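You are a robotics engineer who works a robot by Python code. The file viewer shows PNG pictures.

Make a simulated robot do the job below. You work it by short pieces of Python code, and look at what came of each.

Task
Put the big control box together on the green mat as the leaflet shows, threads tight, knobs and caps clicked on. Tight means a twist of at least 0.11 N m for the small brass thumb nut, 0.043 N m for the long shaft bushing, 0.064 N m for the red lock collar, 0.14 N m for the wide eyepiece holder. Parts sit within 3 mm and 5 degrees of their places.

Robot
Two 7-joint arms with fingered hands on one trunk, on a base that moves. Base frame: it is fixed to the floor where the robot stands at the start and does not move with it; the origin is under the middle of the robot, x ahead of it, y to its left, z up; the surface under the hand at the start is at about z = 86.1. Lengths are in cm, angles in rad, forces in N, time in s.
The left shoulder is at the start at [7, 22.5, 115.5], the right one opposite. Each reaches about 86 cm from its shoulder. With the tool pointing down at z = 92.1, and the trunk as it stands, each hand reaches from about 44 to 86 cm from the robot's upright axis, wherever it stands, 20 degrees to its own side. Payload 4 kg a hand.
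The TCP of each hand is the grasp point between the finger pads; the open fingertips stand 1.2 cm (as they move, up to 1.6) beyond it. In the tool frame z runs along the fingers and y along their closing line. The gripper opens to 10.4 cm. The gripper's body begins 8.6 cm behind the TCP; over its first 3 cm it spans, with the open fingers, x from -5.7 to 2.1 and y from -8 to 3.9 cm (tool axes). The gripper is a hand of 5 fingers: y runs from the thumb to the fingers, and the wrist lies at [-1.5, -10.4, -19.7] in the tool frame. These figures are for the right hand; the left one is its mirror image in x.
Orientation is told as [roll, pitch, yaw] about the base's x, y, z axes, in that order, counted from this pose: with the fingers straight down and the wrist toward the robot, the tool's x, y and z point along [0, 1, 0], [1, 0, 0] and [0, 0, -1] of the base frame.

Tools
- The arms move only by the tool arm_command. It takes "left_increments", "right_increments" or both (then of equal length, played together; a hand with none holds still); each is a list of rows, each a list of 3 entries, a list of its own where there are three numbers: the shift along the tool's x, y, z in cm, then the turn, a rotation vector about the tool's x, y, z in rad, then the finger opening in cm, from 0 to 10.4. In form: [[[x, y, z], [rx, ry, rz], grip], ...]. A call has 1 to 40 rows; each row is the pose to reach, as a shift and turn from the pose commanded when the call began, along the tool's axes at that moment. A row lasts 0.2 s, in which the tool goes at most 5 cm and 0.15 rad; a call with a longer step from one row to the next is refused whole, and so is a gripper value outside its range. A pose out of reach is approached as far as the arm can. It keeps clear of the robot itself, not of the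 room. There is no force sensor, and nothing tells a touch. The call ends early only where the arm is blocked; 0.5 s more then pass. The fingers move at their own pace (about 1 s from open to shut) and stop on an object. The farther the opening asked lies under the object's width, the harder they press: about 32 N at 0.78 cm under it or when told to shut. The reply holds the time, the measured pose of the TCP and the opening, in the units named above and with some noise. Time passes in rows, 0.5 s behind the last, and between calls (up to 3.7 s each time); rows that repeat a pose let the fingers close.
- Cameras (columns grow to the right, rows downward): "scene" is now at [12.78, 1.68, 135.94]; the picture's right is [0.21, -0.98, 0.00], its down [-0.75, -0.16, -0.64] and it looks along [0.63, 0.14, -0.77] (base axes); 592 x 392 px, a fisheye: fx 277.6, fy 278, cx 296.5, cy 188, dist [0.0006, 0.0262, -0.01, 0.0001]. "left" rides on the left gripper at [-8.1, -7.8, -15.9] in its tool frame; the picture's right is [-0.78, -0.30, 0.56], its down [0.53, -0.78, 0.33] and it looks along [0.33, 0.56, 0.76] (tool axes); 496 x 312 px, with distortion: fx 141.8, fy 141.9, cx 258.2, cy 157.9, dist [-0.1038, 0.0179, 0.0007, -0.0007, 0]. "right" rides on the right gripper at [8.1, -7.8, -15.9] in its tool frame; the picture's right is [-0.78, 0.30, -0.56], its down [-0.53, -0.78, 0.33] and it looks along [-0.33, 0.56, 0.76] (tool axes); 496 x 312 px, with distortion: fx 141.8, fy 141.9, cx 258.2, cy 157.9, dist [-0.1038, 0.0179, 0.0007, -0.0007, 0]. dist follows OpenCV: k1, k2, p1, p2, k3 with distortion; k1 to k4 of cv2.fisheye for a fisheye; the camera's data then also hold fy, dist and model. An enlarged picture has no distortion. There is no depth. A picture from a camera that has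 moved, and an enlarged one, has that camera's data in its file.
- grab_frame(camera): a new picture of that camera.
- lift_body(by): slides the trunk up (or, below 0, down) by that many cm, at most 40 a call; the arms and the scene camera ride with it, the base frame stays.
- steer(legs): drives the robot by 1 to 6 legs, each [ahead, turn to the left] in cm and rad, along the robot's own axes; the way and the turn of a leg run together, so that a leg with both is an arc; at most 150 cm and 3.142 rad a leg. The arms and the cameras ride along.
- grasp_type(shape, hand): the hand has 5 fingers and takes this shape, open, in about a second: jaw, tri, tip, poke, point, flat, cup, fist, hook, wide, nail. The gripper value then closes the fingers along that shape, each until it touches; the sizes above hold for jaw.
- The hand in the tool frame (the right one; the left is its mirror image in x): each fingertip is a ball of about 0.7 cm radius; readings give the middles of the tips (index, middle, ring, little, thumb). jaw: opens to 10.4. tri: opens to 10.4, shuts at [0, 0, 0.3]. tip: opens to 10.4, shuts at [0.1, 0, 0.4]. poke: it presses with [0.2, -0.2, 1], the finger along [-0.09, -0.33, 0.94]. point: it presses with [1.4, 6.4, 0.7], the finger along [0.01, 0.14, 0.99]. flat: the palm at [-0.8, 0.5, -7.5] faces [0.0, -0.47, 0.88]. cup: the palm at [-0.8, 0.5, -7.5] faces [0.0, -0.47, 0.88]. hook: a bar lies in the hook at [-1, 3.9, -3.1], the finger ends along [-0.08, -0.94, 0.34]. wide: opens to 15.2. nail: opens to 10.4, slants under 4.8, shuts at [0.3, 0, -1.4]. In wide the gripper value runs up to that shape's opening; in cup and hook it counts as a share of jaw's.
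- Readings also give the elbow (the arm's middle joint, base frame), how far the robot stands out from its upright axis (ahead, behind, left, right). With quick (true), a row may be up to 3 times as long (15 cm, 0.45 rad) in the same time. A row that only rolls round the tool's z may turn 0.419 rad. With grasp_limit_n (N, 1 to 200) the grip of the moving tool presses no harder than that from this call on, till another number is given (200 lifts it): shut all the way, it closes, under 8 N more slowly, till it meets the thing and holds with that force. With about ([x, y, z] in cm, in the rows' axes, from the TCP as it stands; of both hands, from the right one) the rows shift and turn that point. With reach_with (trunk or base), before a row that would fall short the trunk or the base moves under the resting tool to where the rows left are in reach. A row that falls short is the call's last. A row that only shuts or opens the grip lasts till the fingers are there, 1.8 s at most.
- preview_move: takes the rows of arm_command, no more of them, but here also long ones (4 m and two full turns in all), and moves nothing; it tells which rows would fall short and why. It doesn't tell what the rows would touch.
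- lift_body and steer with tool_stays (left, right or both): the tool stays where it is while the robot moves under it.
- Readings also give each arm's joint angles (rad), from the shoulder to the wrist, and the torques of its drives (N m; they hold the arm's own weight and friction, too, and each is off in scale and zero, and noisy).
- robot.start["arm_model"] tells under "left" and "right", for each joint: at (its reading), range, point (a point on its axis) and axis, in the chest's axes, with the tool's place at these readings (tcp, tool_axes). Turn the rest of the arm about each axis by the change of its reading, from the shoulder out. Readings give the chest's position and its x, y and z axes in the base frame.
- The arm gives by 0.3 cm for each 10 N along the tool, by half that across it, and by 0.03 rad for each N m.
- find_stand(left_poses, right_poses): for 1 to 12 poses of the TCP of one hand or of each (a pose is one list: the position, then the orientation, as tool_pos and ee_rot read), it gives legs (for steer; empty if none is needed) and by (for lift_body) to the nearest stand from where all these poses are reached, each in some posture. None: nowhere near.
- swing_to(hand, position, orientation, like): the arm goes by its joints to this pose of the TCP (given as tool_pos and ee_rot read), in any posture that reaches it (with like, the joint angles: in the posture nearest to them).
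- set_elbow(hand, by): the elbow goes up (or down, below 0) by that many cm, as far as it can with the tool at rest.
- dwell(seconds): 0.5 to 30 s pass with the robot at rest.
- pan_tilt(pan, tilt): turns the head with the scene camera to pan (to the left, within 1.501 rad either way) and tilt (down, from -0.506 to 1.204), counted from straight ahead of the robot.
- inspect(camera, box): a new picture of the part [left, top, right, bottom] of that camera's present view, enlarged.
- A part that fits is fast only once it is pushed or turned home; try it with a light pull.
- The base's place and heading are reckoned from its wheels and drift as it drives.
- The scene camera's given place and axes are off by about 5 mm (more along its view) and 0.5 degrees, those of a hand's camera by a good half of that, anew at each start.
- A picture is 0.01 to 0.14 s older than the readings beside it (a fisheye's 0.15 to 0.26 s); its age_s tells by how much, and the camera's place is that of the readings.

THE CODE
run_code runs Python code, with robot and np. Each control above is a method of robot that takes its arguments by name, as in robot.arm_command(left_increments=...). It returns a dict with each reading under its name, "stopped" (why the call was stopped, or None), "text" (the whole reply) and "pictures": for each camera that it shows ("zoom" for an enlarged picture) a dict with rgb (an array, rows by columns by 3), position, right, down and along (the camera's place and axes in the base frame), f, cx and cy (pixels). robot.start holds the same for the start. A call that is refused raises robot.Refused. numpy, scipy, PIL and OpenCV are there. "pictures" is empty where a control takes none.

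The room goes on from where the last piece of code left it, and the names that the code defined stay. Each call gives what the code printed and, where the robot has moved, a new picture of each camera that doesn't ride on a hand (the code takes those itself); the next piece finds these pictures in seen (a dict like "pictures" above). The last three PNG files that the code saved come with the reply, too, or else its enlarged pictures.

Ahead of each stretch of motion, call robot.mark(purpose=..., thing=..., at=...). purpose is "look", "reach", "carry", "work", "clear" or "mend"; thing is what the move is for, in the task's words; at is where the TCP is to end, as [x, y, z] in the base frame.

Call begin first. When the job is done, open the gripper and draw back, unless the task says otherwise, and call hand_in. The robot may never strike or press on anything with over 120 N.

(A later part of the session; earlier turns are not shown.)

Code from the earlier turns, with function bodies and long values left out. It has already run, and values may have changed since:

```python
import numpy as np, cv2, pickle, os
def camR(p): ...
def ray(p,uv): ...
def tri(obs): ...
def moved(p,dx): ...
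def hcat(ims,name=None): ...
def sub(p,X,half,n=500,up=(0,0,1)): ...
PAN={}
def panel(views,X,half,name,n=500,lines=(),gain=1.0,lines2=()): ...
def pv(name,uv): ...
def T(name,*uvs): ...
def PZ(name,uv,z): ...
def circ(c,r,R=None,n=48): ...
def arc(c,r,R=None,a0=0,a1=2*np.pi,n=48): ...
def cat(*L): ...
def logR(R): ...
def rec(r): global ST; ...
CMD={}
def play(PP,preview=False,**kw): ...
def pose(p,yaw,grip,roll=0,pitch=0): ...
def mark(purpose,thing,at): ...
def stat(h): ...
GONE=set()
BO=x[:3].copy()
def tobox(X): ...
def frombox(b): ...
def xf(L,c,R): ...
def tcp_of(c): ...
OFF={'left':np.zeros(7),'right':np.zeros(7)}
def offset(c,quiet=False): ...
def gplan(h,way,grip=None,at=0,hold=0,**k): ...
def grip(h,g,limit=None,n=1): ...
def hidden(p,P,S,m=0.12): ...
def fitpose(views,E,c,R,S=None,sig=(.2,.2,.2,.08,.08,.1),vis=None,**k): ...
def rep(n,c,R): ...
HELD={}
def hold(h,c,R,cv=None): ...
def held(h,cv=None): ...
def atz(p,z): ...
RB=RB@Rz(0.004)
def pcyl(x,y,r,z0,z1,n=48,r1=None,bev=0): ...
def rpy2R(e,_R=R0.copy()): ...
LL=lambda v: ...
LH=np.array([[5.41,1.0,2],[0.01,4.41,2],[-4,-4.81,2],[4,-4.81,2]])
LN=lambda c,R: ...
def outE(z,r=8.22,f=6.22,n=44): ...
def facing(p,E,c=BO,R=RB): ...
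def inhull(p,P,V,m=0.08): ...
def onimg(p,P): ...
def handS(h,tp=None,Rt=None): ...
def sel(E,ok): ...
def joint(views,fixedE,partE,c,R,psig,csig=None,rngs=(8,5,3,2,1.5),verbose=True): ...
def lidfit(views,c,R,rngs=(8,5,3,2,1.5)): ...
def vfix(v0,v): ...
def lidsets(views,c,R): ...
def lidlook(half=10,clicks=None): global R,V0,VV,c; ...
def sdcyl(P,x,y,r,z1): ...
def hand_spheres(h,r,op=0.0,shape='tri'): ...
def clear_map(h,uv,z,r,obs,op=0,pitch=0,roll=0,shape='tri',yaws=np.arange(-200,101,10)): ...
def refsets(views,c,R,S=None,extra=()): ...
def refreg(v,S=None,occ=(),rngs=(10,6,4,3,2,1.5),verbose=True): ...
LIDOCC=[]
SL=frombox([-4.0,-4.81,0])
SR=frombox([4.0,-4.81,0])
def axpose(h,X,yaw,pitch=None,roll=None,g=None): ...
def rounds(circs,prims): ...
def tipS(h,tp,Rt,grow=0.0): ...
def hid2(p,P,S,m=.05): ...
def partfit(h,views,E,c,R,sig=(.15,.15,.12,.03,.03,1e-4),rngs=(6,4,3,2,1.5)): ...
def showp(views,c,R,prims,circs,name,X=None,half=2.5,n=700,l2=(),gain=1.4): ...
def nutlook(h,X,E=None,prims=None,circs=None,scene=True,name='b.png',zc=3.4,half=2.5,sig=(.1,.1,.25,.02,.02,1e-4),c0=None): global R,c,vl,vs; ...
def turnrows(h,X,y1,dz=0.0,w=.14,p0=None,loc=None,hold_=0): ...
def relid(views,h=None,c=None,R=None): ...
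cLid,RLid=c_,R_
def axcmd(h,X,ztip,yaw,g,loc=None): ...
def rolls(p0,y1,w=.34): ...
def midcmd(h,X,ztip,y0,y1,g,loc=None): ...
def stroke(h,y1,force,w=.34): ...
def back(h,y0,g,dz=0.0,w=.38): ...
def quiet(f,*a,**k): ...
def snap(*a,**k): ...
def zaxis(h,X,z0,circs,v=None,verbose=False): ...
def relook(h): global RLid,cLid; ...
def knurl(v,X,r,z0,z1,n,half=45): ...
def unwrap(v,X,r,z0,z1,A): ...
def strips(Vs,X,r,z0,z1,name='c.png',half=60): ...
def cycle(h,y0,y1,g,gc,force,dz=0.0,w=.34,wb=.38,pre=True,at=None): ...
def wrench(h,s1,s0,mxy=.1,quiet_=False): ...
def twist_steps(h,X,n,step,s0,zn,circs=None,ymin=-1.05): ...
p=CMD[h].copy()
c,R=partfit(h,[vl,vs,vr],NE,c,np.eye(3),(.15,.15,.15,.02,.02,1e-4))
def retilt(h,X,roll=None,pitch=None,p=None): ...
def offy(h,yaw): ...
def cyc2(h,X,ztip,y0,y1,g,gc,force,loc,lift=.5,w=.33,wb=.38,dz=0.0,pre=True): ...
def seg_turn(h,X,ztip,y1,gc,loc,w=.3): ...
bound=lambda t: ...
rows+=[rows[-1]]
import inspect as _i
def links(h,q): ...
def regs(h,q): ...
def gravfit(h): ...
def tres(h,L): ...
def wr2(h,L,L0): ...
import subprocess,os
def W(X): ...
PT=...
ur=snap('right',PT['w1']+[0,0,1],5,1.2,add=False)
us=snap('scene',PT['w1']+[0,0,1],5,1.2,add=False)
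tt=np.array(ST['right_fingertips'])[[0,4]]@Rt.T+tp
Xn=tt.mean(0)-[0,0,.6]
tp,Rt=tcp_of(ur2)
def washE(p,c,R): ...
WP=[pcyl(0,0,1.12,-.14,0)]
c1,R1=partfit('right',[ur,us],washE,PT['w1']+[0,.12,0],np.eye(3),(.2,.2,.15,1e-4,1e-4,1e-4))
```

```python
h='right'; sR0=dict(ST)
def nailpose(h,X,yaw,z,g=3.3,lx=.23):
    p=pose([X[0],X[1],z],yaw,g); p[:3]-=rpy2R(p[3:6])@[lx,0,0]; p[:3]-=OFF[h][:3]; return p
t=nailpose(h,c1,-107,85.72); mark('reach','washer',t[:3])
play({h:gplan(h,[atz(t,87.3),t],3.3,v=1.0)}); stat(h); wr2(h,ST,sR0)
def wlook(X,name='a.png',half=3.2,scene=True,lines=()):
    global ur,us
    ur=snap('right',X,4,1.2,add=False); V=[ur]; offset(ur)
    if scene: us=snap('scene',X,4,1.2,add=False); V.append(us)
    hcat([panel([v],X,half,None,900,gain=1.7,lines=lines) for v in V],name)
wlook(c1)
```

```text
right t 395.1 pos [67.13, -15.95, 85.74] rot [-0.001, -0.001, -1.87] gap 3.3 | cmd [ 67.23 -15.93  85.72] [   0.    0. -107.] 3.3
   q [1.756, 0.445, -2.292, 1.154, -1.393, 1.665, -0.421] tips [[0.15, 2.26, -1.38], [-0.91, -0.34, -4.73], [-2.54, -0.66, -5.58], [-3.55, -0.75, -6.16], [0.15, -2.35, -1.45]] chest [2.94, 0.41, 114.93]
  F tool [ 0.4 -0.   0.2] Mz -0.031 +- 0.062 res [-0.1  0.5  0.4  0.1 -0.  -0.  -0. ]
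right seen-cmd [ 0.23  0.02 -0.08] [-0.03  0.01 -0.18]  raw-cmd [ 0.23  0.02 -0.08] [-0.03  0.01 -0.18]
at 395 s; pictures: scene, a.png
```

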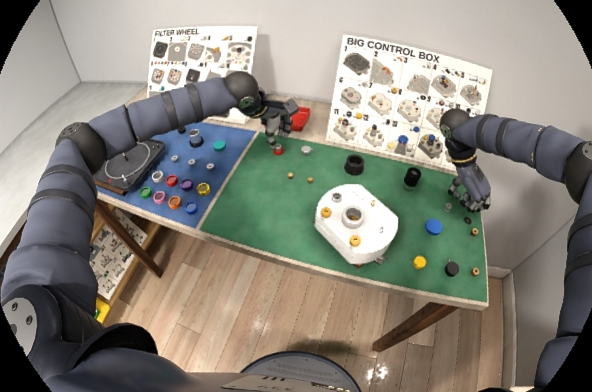

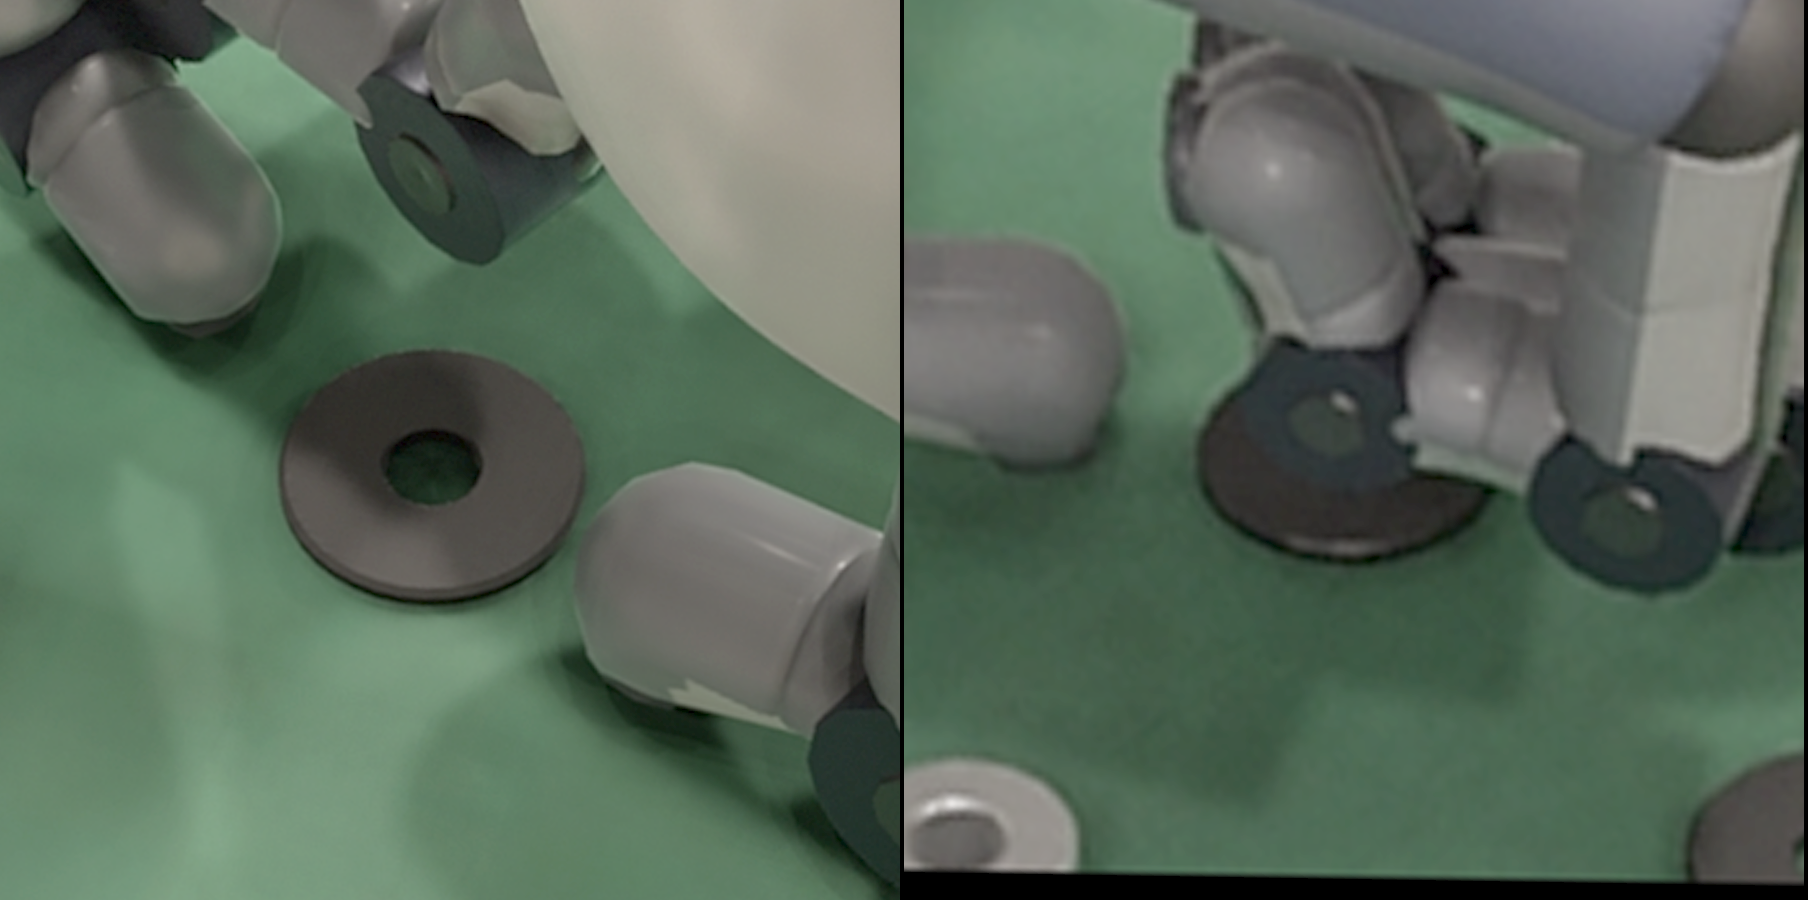

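```python
def washE(p,c,R):
    a=np.arctan2(*((p['position']-c)@R)[1::-1])
    return cat(arc([0,0,-.01],1.08,None,a+1.5,a+4.8,26),arc([0,0,-.12],1.085,None,a-1.3,a+1.3,22),arc([0,0,0],.345,None,a-1.3,a+1.3,10),arc([0,0,-.12],.34,None,a+2.1,a+4.2,8))
WP=[pcyl(0,0,1.09,-.125,0)]
def intool(v,E,zt,xy=(.2,0),sz=1e-3,S=True,tilt=1e-4,rngs=(14,9,6,4,3,2,1.5)):
    """fit a level part at a given tool height in one hand view; gives its place in the tool frame"""
    tp,Rt=tcp_of(v); c0=tp+Rt@[xy[0],xy[1],zt]
    c_,R_=partfit(v['cam'],[v],E,c0,np.eye(3),(.3,.3,sz,tilt,tilt,1e-4),rngs=rngs); print('  in tool',(Rt.T@(c_-tp)).round(3),'lean',np.degrees(Rt.T@R_[:,2])[:2].round(1)); return c_,R_
c_,R_=intool(ur,washE,-.62); c_,R_=intool(ur,washE,-.62,sz=.5)
showp([ur],c_,R_,WP,[(0,1.08),(0,.345),(-.12,.34)],'a.png',c_,1.8)
```

```text
fit: [('52/66', 0.37)]
  in tool [ 0.26 -0.04 -0.62] lean [-0. -0.]
  fit: [('52/66', 0.28)]
  in tool [ 0.3  -0.08 -0.69] lean [-0. -0.]
at 395 s; pictures: a.png
```

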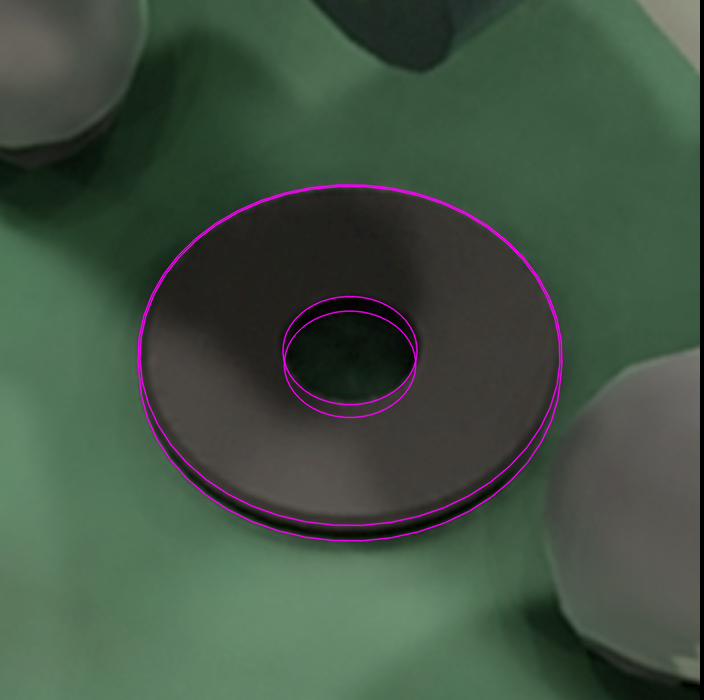

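```python
s0r=dict(ST); t=CMD[h].copy(); t[2]-=.24; play({h:np.array([t])}); stat(h); wr2(h,ST,s0r)
wlook(c1,scene=False); c_,R_=intool(ur,washE,-.8); c_,R_=intool(ur,washE,-.8,sz=.5)
```

```text
right t 395.6 pos [67.21, -15.85, 85.48] rot [-0.001, -0.001, -1.87] gap 3.32 | cmd [ 67.23 -15.93  85.48] [   0.    0. -107.] 3.3
   q [1.752, 0.443, -2.292, 1.15, -1.395, 1.663, -0.421] tips [[0.15, 2.26, -1.38], [-0.91, -0.34, -4.73], [-2.54, -0.66, -5.58], [-3.55, -0.75, -6.16], [0.15, -2.35, -1.45]] chest [2.93, 0.41, 114.93]
  F tool [-0.2 -0.2  0.2] Mz 0.052 +- 0.062 res [-0.3 -0.4 -0.2 -0.8  0.2  0.  -0.1]
right seen-cmd [ 0.25 -0.08 -0.06] [-0.   -0.07 -0.08]  raw-cmd [ 0.25 -0.08 -0.06] [-0.   -0.07 -0.08]
  fit: [('47/66', 0.25)]
  in tool [ 0.23 -0.03 -0.8 ] lean [-0.   0.1]
  fit: [('48/66', 0.22)]
  in tool [ 0.28 -0.07 -0.9 ] lean [-0.   0.1]
at 396 s; pictures: scene, a.png
```

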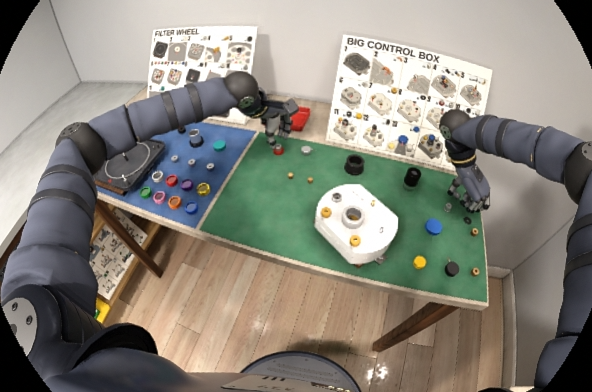

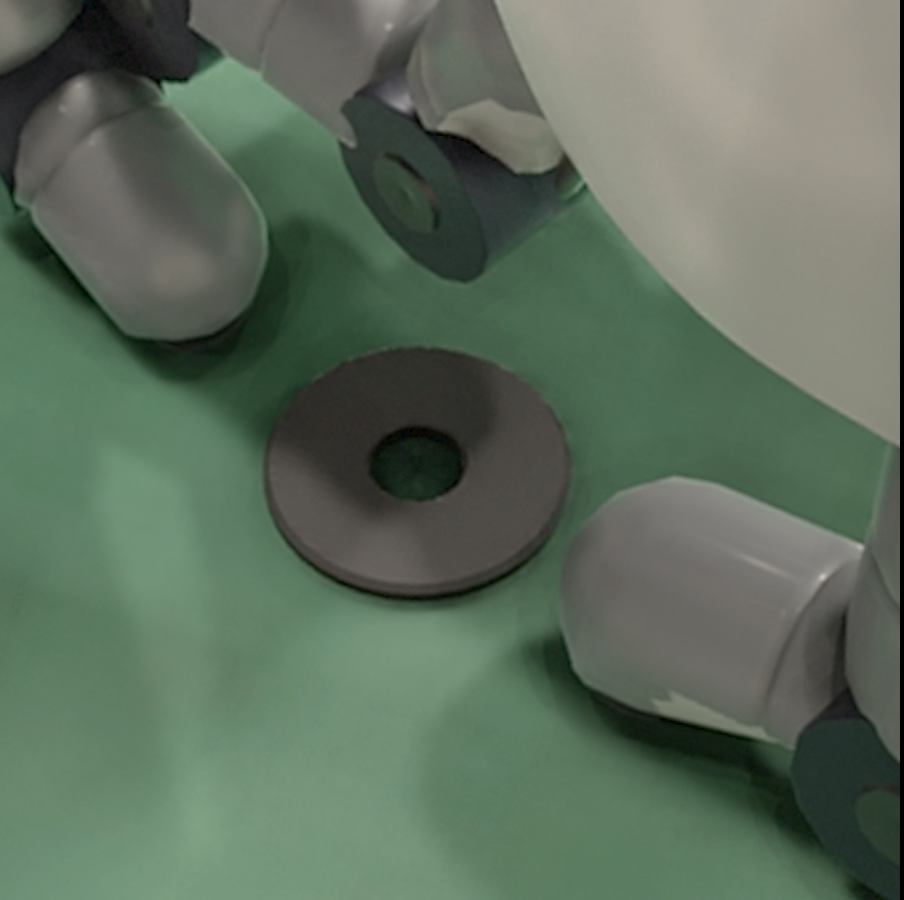

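```python
grip(h,0,5); stat(h); wr2(h,ST,s0r)
wlook(c1,scene=False); c_,R_=intool(ur,washE,-.9,sz=.3,tilt=.05)
```

```text
right t 397.3 pos [67.21, -15.83, 85.52] rot [-0.001, -0.001, -1.87] gap 1.57 | cmd [ 67.23 -15.93  85.48] [   0.    0. -107.] 0.0
   q [1.752, 0.443, -2.292, 1.15, -1.395, 1.663, -0.421] tips [[0.27, 1.48, -1.19], [-0.76, -0.43, -5.31], [-2.45, -0.7, -5.95], [-3.55, -0.67, -6.67], [0.31, -1.68, -1.52]] chest [2.92, 0.42, 114.93]
  F tool [-0.2  0.1  0.6] Mz 0.046 +- 0.062 res [-0.4 -0.3  0.1 -0.2 -0.1  0.1  0. ]
right seen-cmd [ 0.24 -0.07 -0.02] [ 0.03 -0.06 -0.06]  raw-cmd [ 0.24 -0.07 -0.02] [ 0.03 -0.06 -0.06]
  fit: [('38/59', 0.21)]
  in tool [ 0.56 -0.17 -1.02] lean [-0.9  1.1]
at 397 s; pictures: scene, a.png
```

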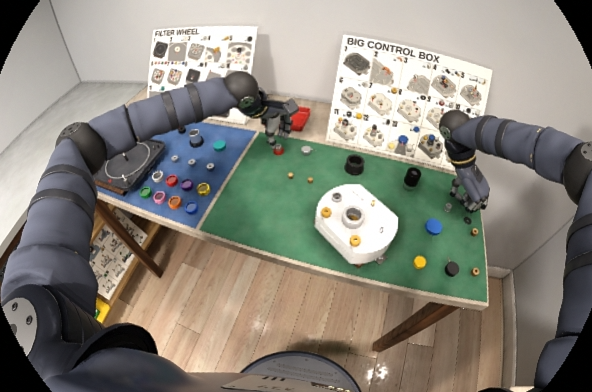

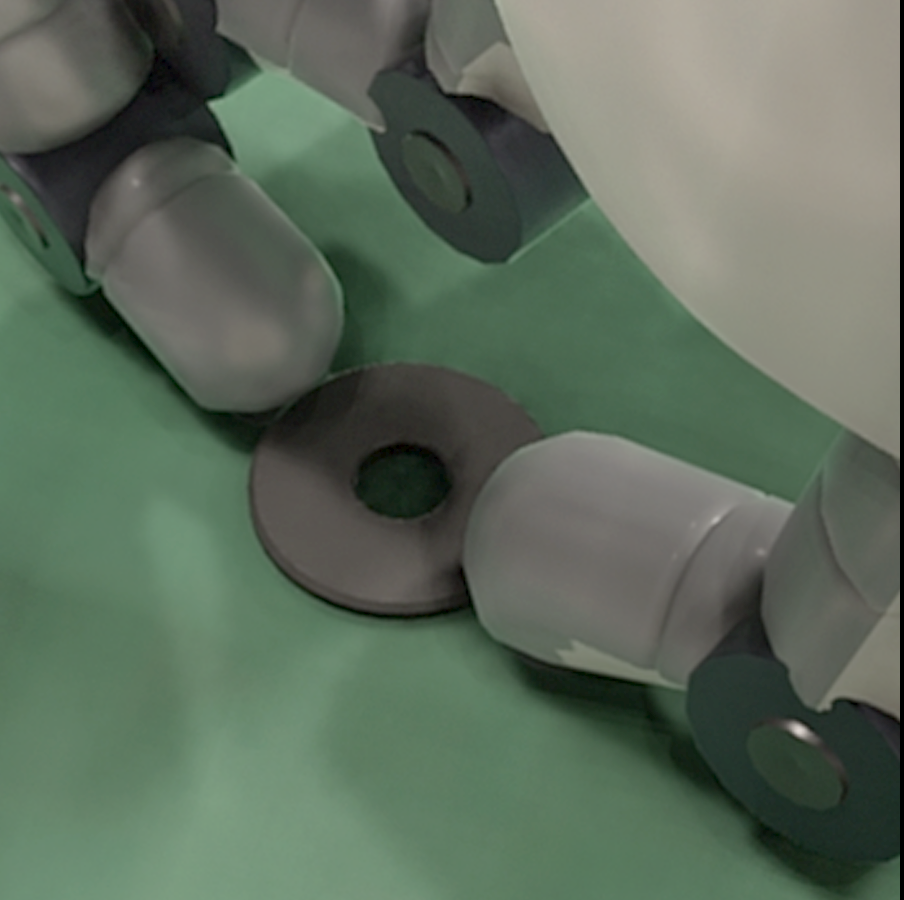

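```python
GONE.add('w1'); SB=frombox(0,4.4,0); SG=frombox(5.39,.98,0); print(SB,SG)
mark('carry','washer',SB+[0,0,3.2])
p=CMD[h].copy(); rows=[atz(p,p[2]+d) for d in (.4,1.1,1.9,2.7,3.3)]
play({h:np.array(rows)}); stat(h)
wlook(c1+[0,0,3.3],scene=False); c_,R_=intool(ur,washE,-.95,xy=(.5,-.12),sz=.3,tilt=.1)
```

```text
Traceback (most recent call last):
  File "code229", line 1, in <module>
    GONE.add('w1'); SB=frombox(0,4.4,0); SG=frombox(5.39,.98,0); print(SB,SG)
                       ~~~~~~~^^^^^^^^^
TypeError: frombox() takes 1 positional argument but 3 were given
at 397 s; pictures: none, as the robot has not moved
```

```python
SB=frombox([0,4.4,0]); SG=frombox([5.39,.98,0]); print(SB,SG)
mark('carry','washer',SB+[0,0,3.2])
p=CMD[h].copy(); rows=[atz(p,p[2]+d) for d in (.4,1.1,1.9,2.7,3.3)]
play({h:np.array(rows)}); stat(h)
wlook(c1+[0,0,3.3],scene=False); c_,R_=intool(ur,washE,-.95,xy=(.5,-.12),sz=.3,tilt=.1)
```

```text
[51.5   6.12 90.12] [46.1   2.71 90.12]
right t 398.7 pos [67.1, -16.01, 88.74] rot [-0.001, -0.001, -1.87] gap 1.53 | cmd [ 67.23 -15.93  88.78] [   0.    0. -107.] 0.0
   q [1.813, 0.463, -2.279, 1.185, -1.384, 1.714, -0.428] tips [[0.27, 1.48, -1.19], [-0.79, -0.32, -5.73], [-2.49, -0.6, -6.39], [-3.61, -0.49, -7.04], [0.31, -1.68, -1.52]] chest [2.92, 0.42, 114.93]
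right seen-cmd [ 0.13  0.01 -0.06] [-0.08  0.03 -0.16]  raw-cmd [ 0.13  0.01 -0.06] [-0.08  0.03 -0.16]
  fit: [('50/60', 0.11)]
  in tool [ 0.49 -0.09 -0.87] lean [-0.6  0.8]
at 399 s; pictures: scene, a.png
```

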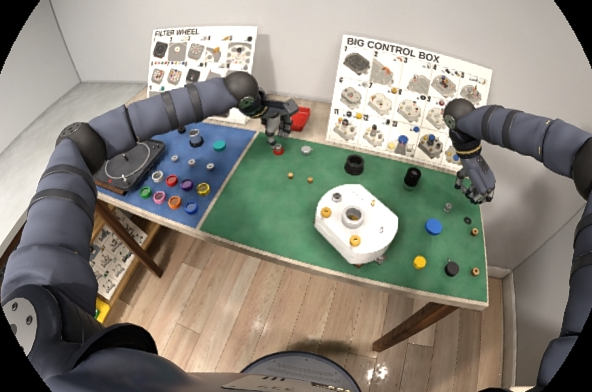

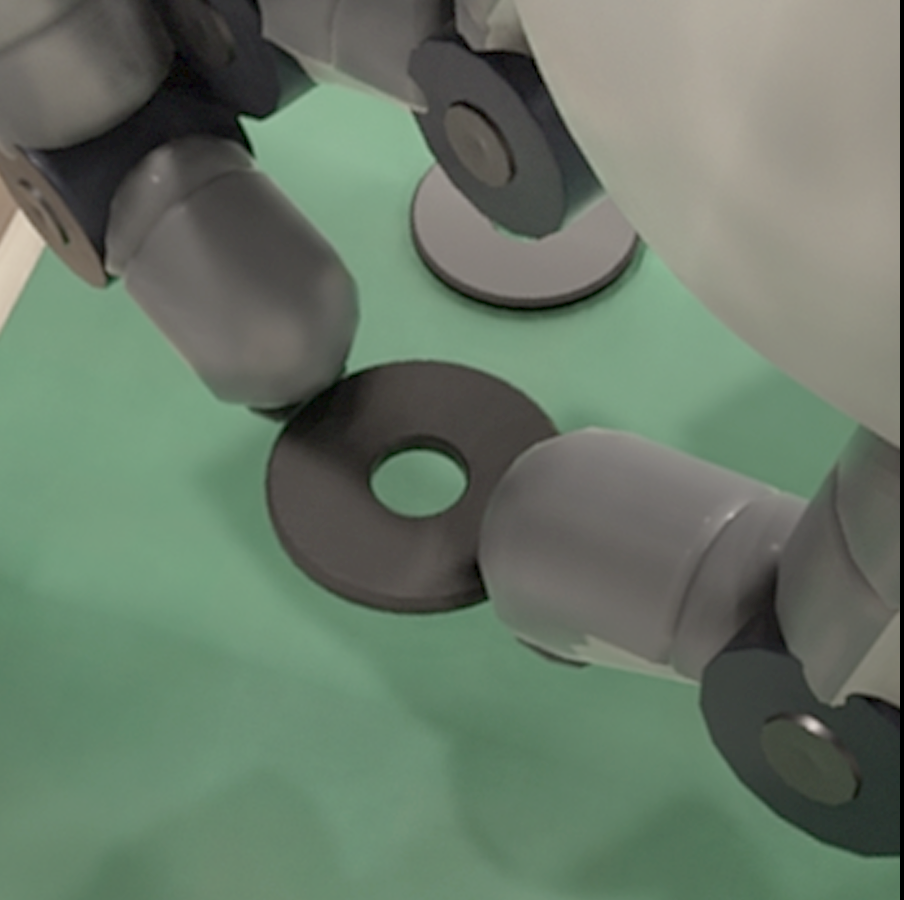

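```python
hold(h,c_,R_,ur); print(HELD[h][0]); OFF[h]=np.r_[.15,-.07,-.04,0,0,0,0]
t=axpose(h,SB+[0,0,4.1],-85)
P=gplan(h,[pose([65,-13,94.5],-104,0),atz(t,95.6),t],0,v=3.2); print(len(P)); play({h:P}); stat(h)
def shaftlook(h,X,E,prims,circs,zc,scene=True,other=False,sig=(.1,.1,.15,.03,.03,1e-4),half=2.2,name='a.png',c0=None):
    global V_,c,R
    v=snap(h,BO+[1.5,-1.5,2],11,1.2,add=False); S=handS(h,*tcp_of(v)); c,R=held(h,v); occ=[P@R.T+c for P in prims]
    v=refreg(v,S,occ); V_=[v]
    if scene: V_.append(refreg(snap('scene',BO+[0,0,2],12,1.2,add=False),S,occ))
    if other: V_.append(refreg(snap('left' if h=='right' else 'right',BO+[0,0,2],12,1.2,add=False),S,occ))
    offset(v); c,R=held(h,v); print('pred',tobox(c))
    if c0 is not None: c,R=c0,np.eye(3)
    c,R=partfit(h,V_,E,c,R,sig); rep('fit',c,R); print('off axis',(c-X).round(3))
    showp(V_,c,R,prims,circs,name,X+[0,0,zc],half,n=1800//max(2,len(V_)),l2=[circ(X+[0,0,3.37],.2),circ(X+[0,0,2],.29)],gain=1.6)
WC=[(0,1.08),(0,.345)]
shaftlook(h,SB,washE,WP,WC,3.3)
```

```text
[ 0.49 -0.09 -0.87]
12
right t 401.7 pos [50.93, 5.97, 93.3] rot [-0.004, 0.001, -1.485] gap 1.53 | cmd [50.87  6.05 93.38] [  0.   0. -85.] 0.0
   q [1.915, 0.08, -2.073, 1.548, -1.237, 1.775, -0.094] tips [[0.27, 1.48, -1.19], [-0.79, -0.32, -5.73], [-2.49, -0.6, -6.39], [-3.61, -0.49, -7.04], [0.31, -1.68, -1.52]] chest [3.02, 0.34, 115.21]
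  fit: [('94/146', 0.31)]
  cams [([0.22, -0.04, -0.21], [4.7, 15.1, 3.0])]
  reg right [ 0.04 -0.31 -0.46] [12.  15.4  3. ]
  fit: [('218/288', 0.14)]
  cams [([0.01, -0.01, 0.02], [0.1, 0.4, 0.0])]
  reg scene [ 0.05 -0.11  0.05] [ 0.   0.6 -0. ]
right seen-cmd [-0.09 -0.09 -0.39] [-1.    0.9  -0.04]  raw-cmd [0.09 0.06 0.04] [-0.19  0.14 -0.2 ]
pred [0.12 4.21 3.74]
  fit: [('49/60', 0.1), ('6/17', 0.7)]
fit box pos [0.13 4.21 3.71] yaw 137.51 lean (u,v) deg [1.6  1.12]
off axis [-0.22 -0.03  3.71]
at 402 s; pictures: scene, a.png
```

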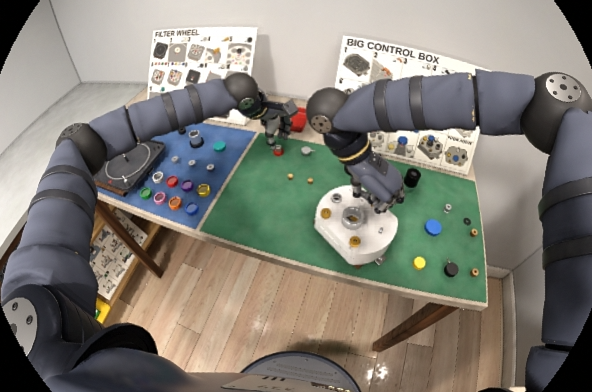

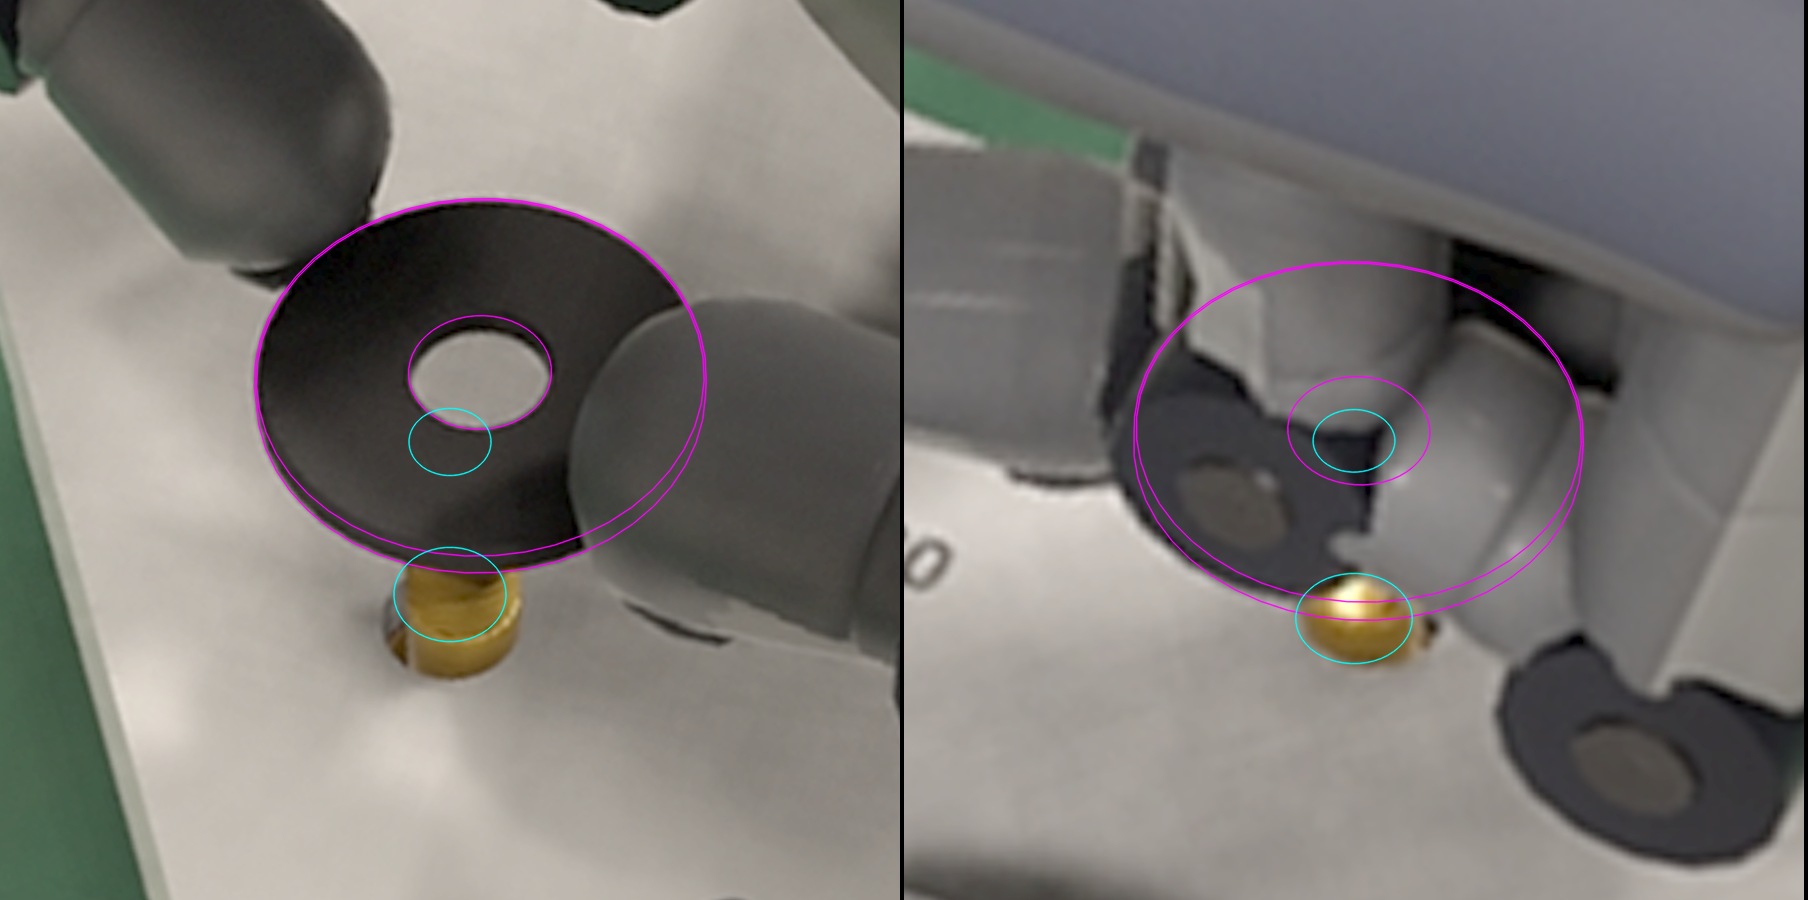

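```python
print(LH)
v0=snap(h,BO+[1.5,-1.5,2],11,1.2,add=False); S=handS(h,*tcp_of(v0))
F,Pp=refsets([v0],cLid,RLid,S); e=cat(F[0],xf(Pp[0],cLid,RLid)); 
panel([v0],BO+[1.5,-1.5,2],11,'a.png',1200,gain=1.4,lines=[np.array([q,q+[0,0,.02]]) for q in e[0]]); offset(v0)
```

```text
[[ 5.41  1.    2.  ]
 [ 0.01  4.41  2.  ]
 [-4.   -4.81  2.  ]
 [ 4.   -4.81  2.  ]]
right seen-cmd [0.09 0.06 0.04] [-0.19  0.14 -0.2 ]  raw-cmd [0.09 0.06 0.04] [-0.19  0.14 -0.2 ]
at 402 s; pictures: a.png
```

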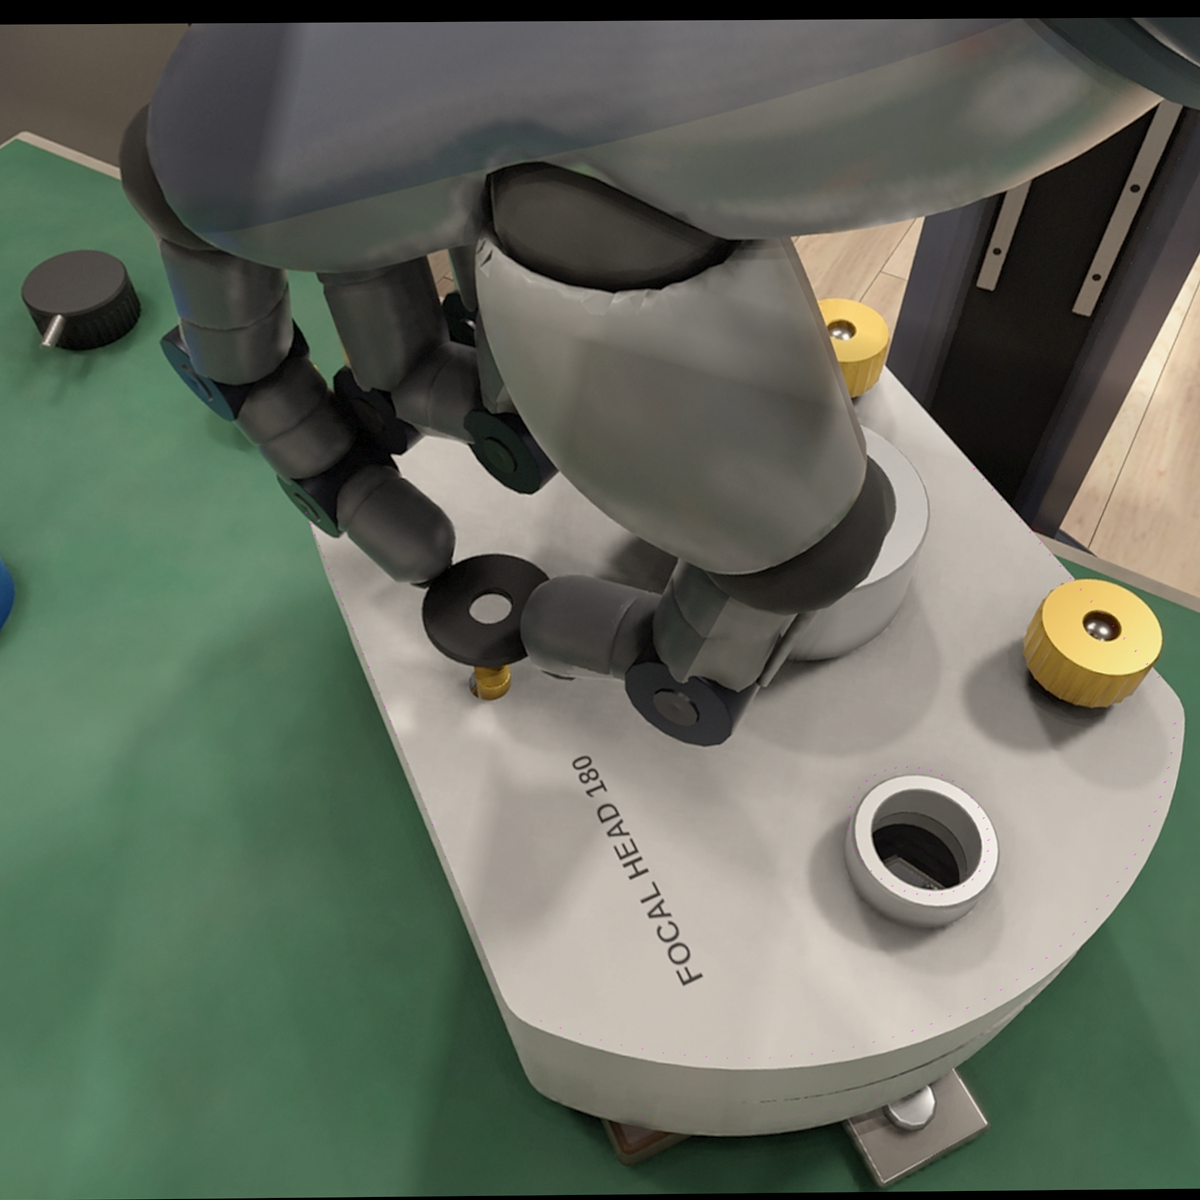

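```python
def refE(v,S=None,occ=()):
    F,Pp=refsets([v],cLid,RLid,S); e=cat(F[0],xf(Pp[0],cLid,RLid)); ok=np.ones(len(e[0]),bool)
    for V in LIDOCC: ok&=~inhull(v,e[0],V)
    L=[sel(e,ok)]
    for X in (SL,SR): L+=[arc(X+[0,0,3.45],.96,None,n=30)]
    e=cat(*L); ok=onimg(v,e[0])
    if S is not None: ok&=~hidden(v,e[0],S)
    for V in list(occ)+MOUNT: ok&=~inhull(v,e[0],V)
    return sel(e,ok)
MOUNT=[]
def coarse(v,e,rng=.4):
    g=cv2.GaussianBlur(v['rgb'].astype(np.float32),(0,0),1.2); gx=cv2.Sobel(g,cv2.CV_32F,1,0); gy=cv2.Sobel(g,cv2.CV_32F,0,1)
    pr=lambda P:np.c_[v['cx']+v['f']*((P-v['position'])@v['right'])/((P-v['position'])@v['along']),v['cy']+v['f']*((P-v['position'])@v['down'])/((P-v['position'])@v['along'])]
    best=(-1,None)
    for a in np.arange(-rng,rng+.01,.03):
        for b in np.arange(-rng,rng+.01,.03):
            d=a*v['right']+b*v['down']; p0=pr(e[0]-d); t=pr(e[1]-d)-p0; t/=np.linalg.norm(t,axis=1)[:,None]+1e-9
            x=np.clip(np.round(p0[:,0]).astype(int),0,g.shape[1]-1); y=np.clip(np.round(p0[:,1]).astype(int),0,g.shape[0]-1)
            s=np.sqrt(np.linalg.norm(gx[y,x]*t[:,1:]-gy[y,x]*t[:,:1],axis=1)).mean()
            if s>best[0]: best=(s,d)
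    return best[1]
def refreg(v,S=None,occ=(),rngs=None,verbose=True):
    e=refE(v,S,occ); sc=v['cam']=='scene'; d=coarse(v,e,.3 if sc else .45); v1=moved(v,np.r_[d,0,0,0])
    _,_,(v1,)=joint([v1],[e],None,BO,RB,[1]*6,csig=[np.r_[[.06]*3,[.0002]*3]],rngs=(5,3,2),verbose=False)
    _,_,(v2,)=joint([v1],[e],None,BO,RB,[1]*6,csig=[np.r_[[.03]*3,[.0005]*3] if sc else np.r_[[.05]*3,[.001]*3]],rngs=(3,2,1.5),verbose=verbose)
    if verbose: print('  reg',v['cam'],d.round(2),(v2['position']-v['position']).round(2),(logR(camR(v2)@camR(v).T)*1e3).round(1))
    return v2
print(len(e), np.linalg.norm(e[1]-e[0],axis=1)[:3])
shaftlook(h,SB,washE,WP,WC,3.3,scene=False)
v=V_[0]; e=refE(v,handS(h,*tcp_of(v)))
panel([v],BO+[1.5,-1.5,2],11,'b.png',1200,gain=1.4,lines=[circ(q,.03,n=6) for q in e[0]]);
```

```text
2 [0.08 0.08 0.08]
  fit: [('153/176', 0.3)]
  cams [([0.02, 0.0, -0.01], [0.1, 1.5, 0.6])]
  reg right [ 0.   -0.19  0.09] [-0.06 -0.15 -0.07] [0.  1.6 2.8]
right seen-cmd [ 0.02 -0.1  -0.01] [-0.28  0.15 -0.04]  raw-cmd [0.09 0.06 0.04] [-0.19  0.14 -0.2 ]
pred [0.09 4.3  4.13]
  fit: [('49/60', 0.1)]
fit box pos [0.1  4.3  4.08] yaw 137.5 lean (u,v) deg [1.21 0.21]
off axis [-0.13 -0.05  4.08]
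at 402 s; pictures: a.png, b.png
```

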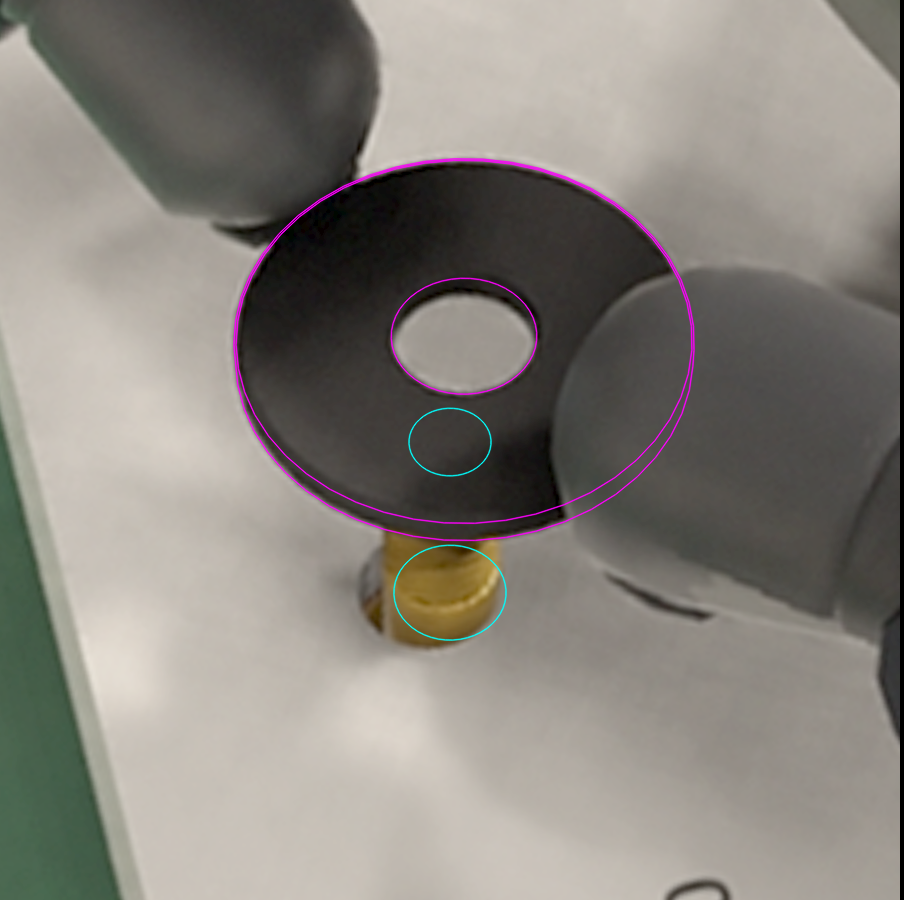

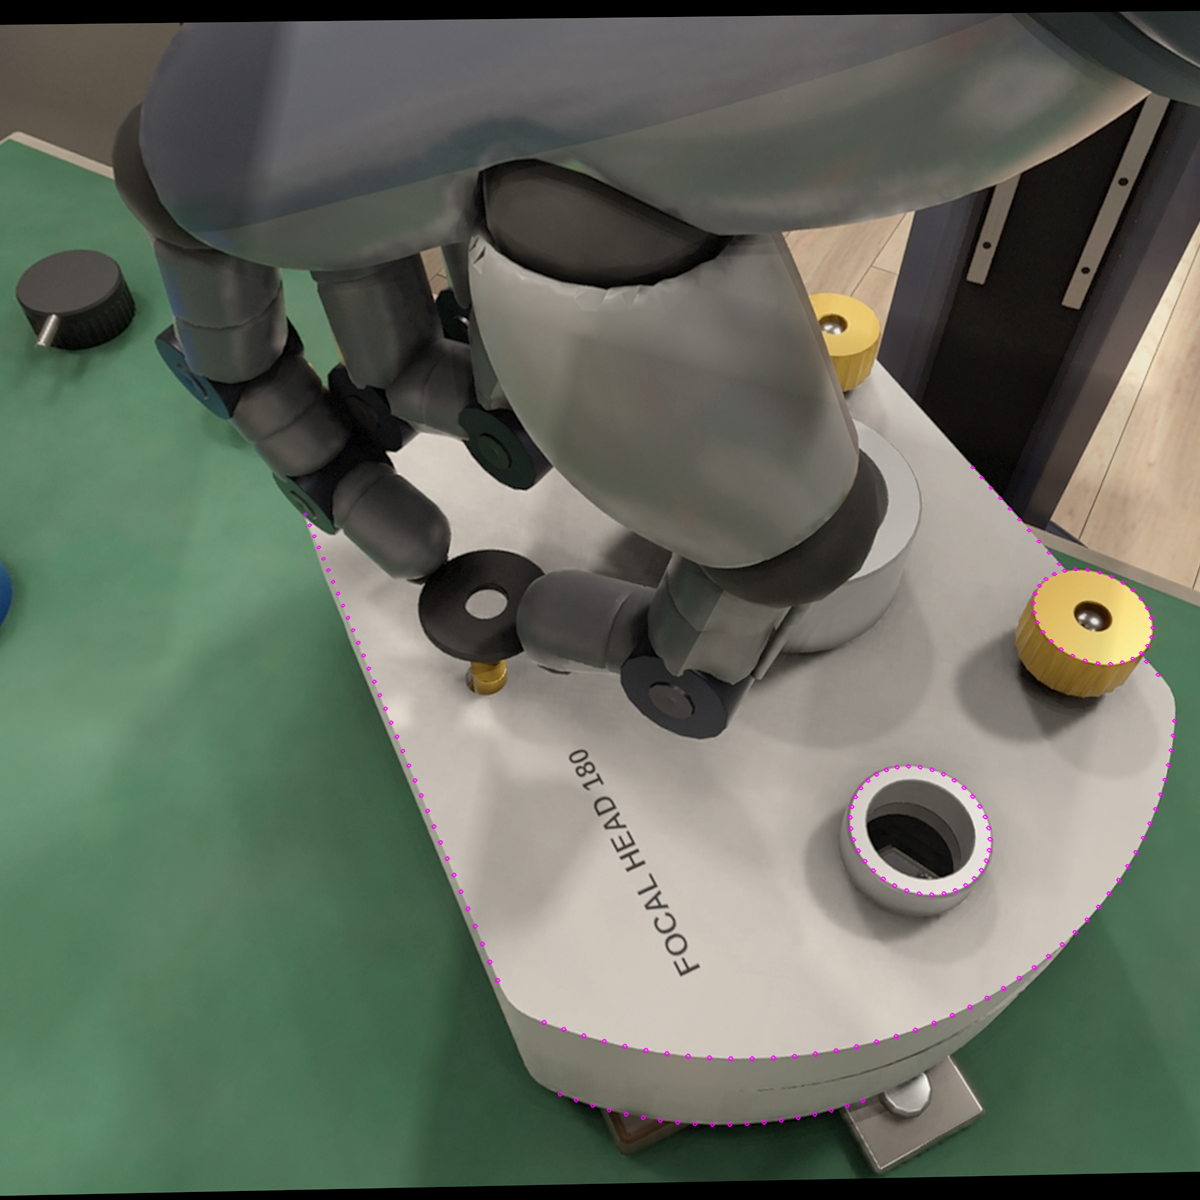

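```python
hold(h,c,R,V_[0]); t=CMD[h].copy(); t[:3]+=[.16,.02,-.55]; play({h:np.array([t])}); shaftlook(h,SB,washE,WP,WC,3.3,scene=False,half=1.6)
```

```text
fit: [('159/178', 0.25)]
  cams [([-0.0, -0.02, -0.0], [1.1, 0.0, -0.1])]
  reg right [-0.09 -0.04  0.07] [-0.07 -0.02  0.15] [ 1.1 -0.   3.2]
right seen-cmd [ 0.06 -0.05  0.03] [-0.29  0.14  0.03]  raw-cmd [ 0.09 -0.02 -0.11] [-0.3   0.07 -0.15]
pred [-0.04  4.45  3.57]
  fit: [('45/60', 0.16)]
fit box pos [0.   4.41 3.54] yaw 137.57 lean (u,v) deg [1.09 1.35]
off axis [ 0.01 -0.01  3.54]
at 402 s; pictures: scene, a.png
```

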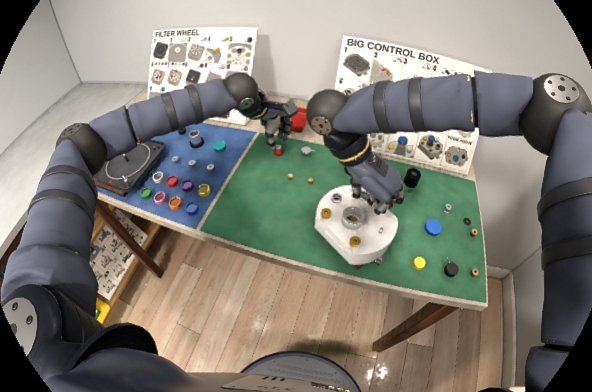

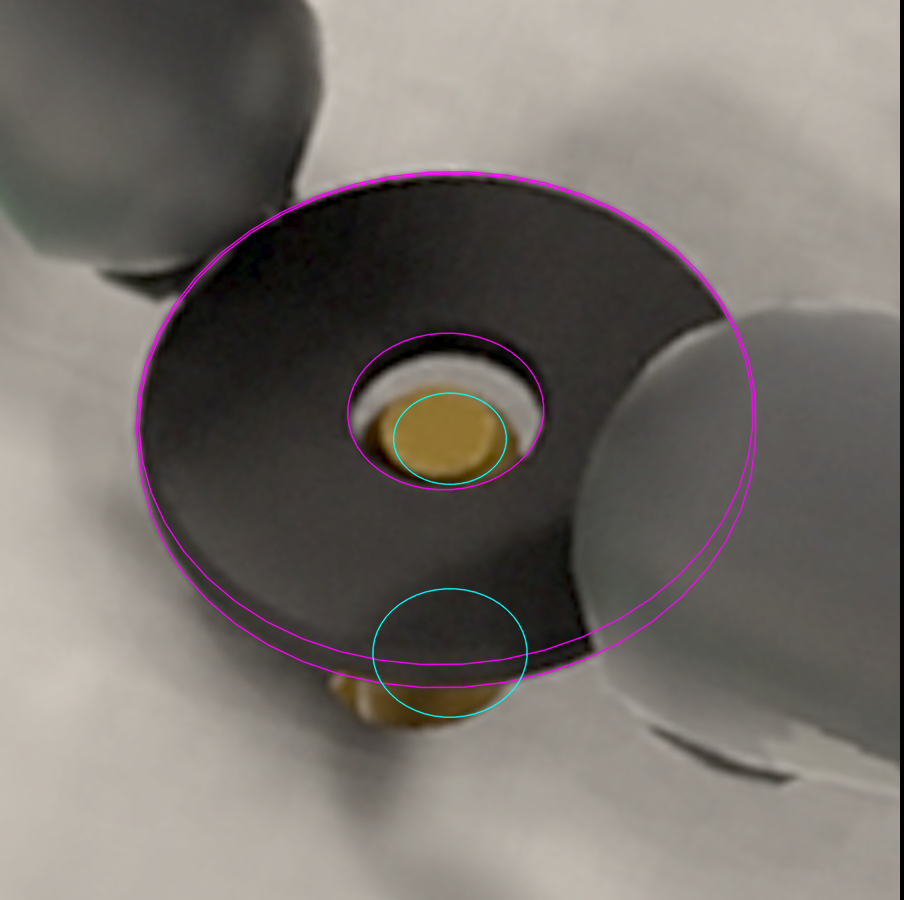

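```python
hold(h,c,R,V_[0]); t=CMD[h].copy(); t[:3]+=[0,-.04,0]; z0=t[2]
play({h:np.array([atz(t,z0-d) for d in (.15,.5,.9,1.25)])}); stat(h); shaftlook(h,SB,washE,WP,WC,2.5,scene=False,half=2.5)
```

```text
right t 403.6 pos [50.98, 6.05, 91.55] rot [-0.004, 0.001, -1.485] gap 1.55 | cmd [51.03  6.03 91.58] [  0.   0. -85.] 0.0
   q [1.881, 0.072, -2.091, 1.534, -1.262, 1.752, -0.091] tips [[0.32, 1.39, -1.32], [-0.79, -0.32, -5.73], [-2.49, -0.45, -6.41], [-3.61, -0.49, -7.04], [0.25, -1.6, -1.51]] chest [3.03, 0.32, 115.21]
  fit: [('140/173', 0.3)]
  cams [([0.02, 0.0, -0.02], [0.6, 1.5, 0.9])]
  reg right [-0.09 -0.07  0.09] [-0.09 -0.07  0.04] [0.6 1.5 1.5]
right seen-cmd [ 0.08 -0.03  0.03] [-0.2   0.12 -0.03]  raw-cmd [ 0.18  0.04 -0.02] [-0.12  0.08 -0.11]
pred [0.01 4.44 2.29]
  fit: [('37/60', 0.11)]
fit box pos [-0.09  4.54  2.34] yaw 137.51 lean (u,v) deg [1.16 0.72]
off axis [0.16 0.02 2.34]
at 404 s; pictures: scene, a.png
```

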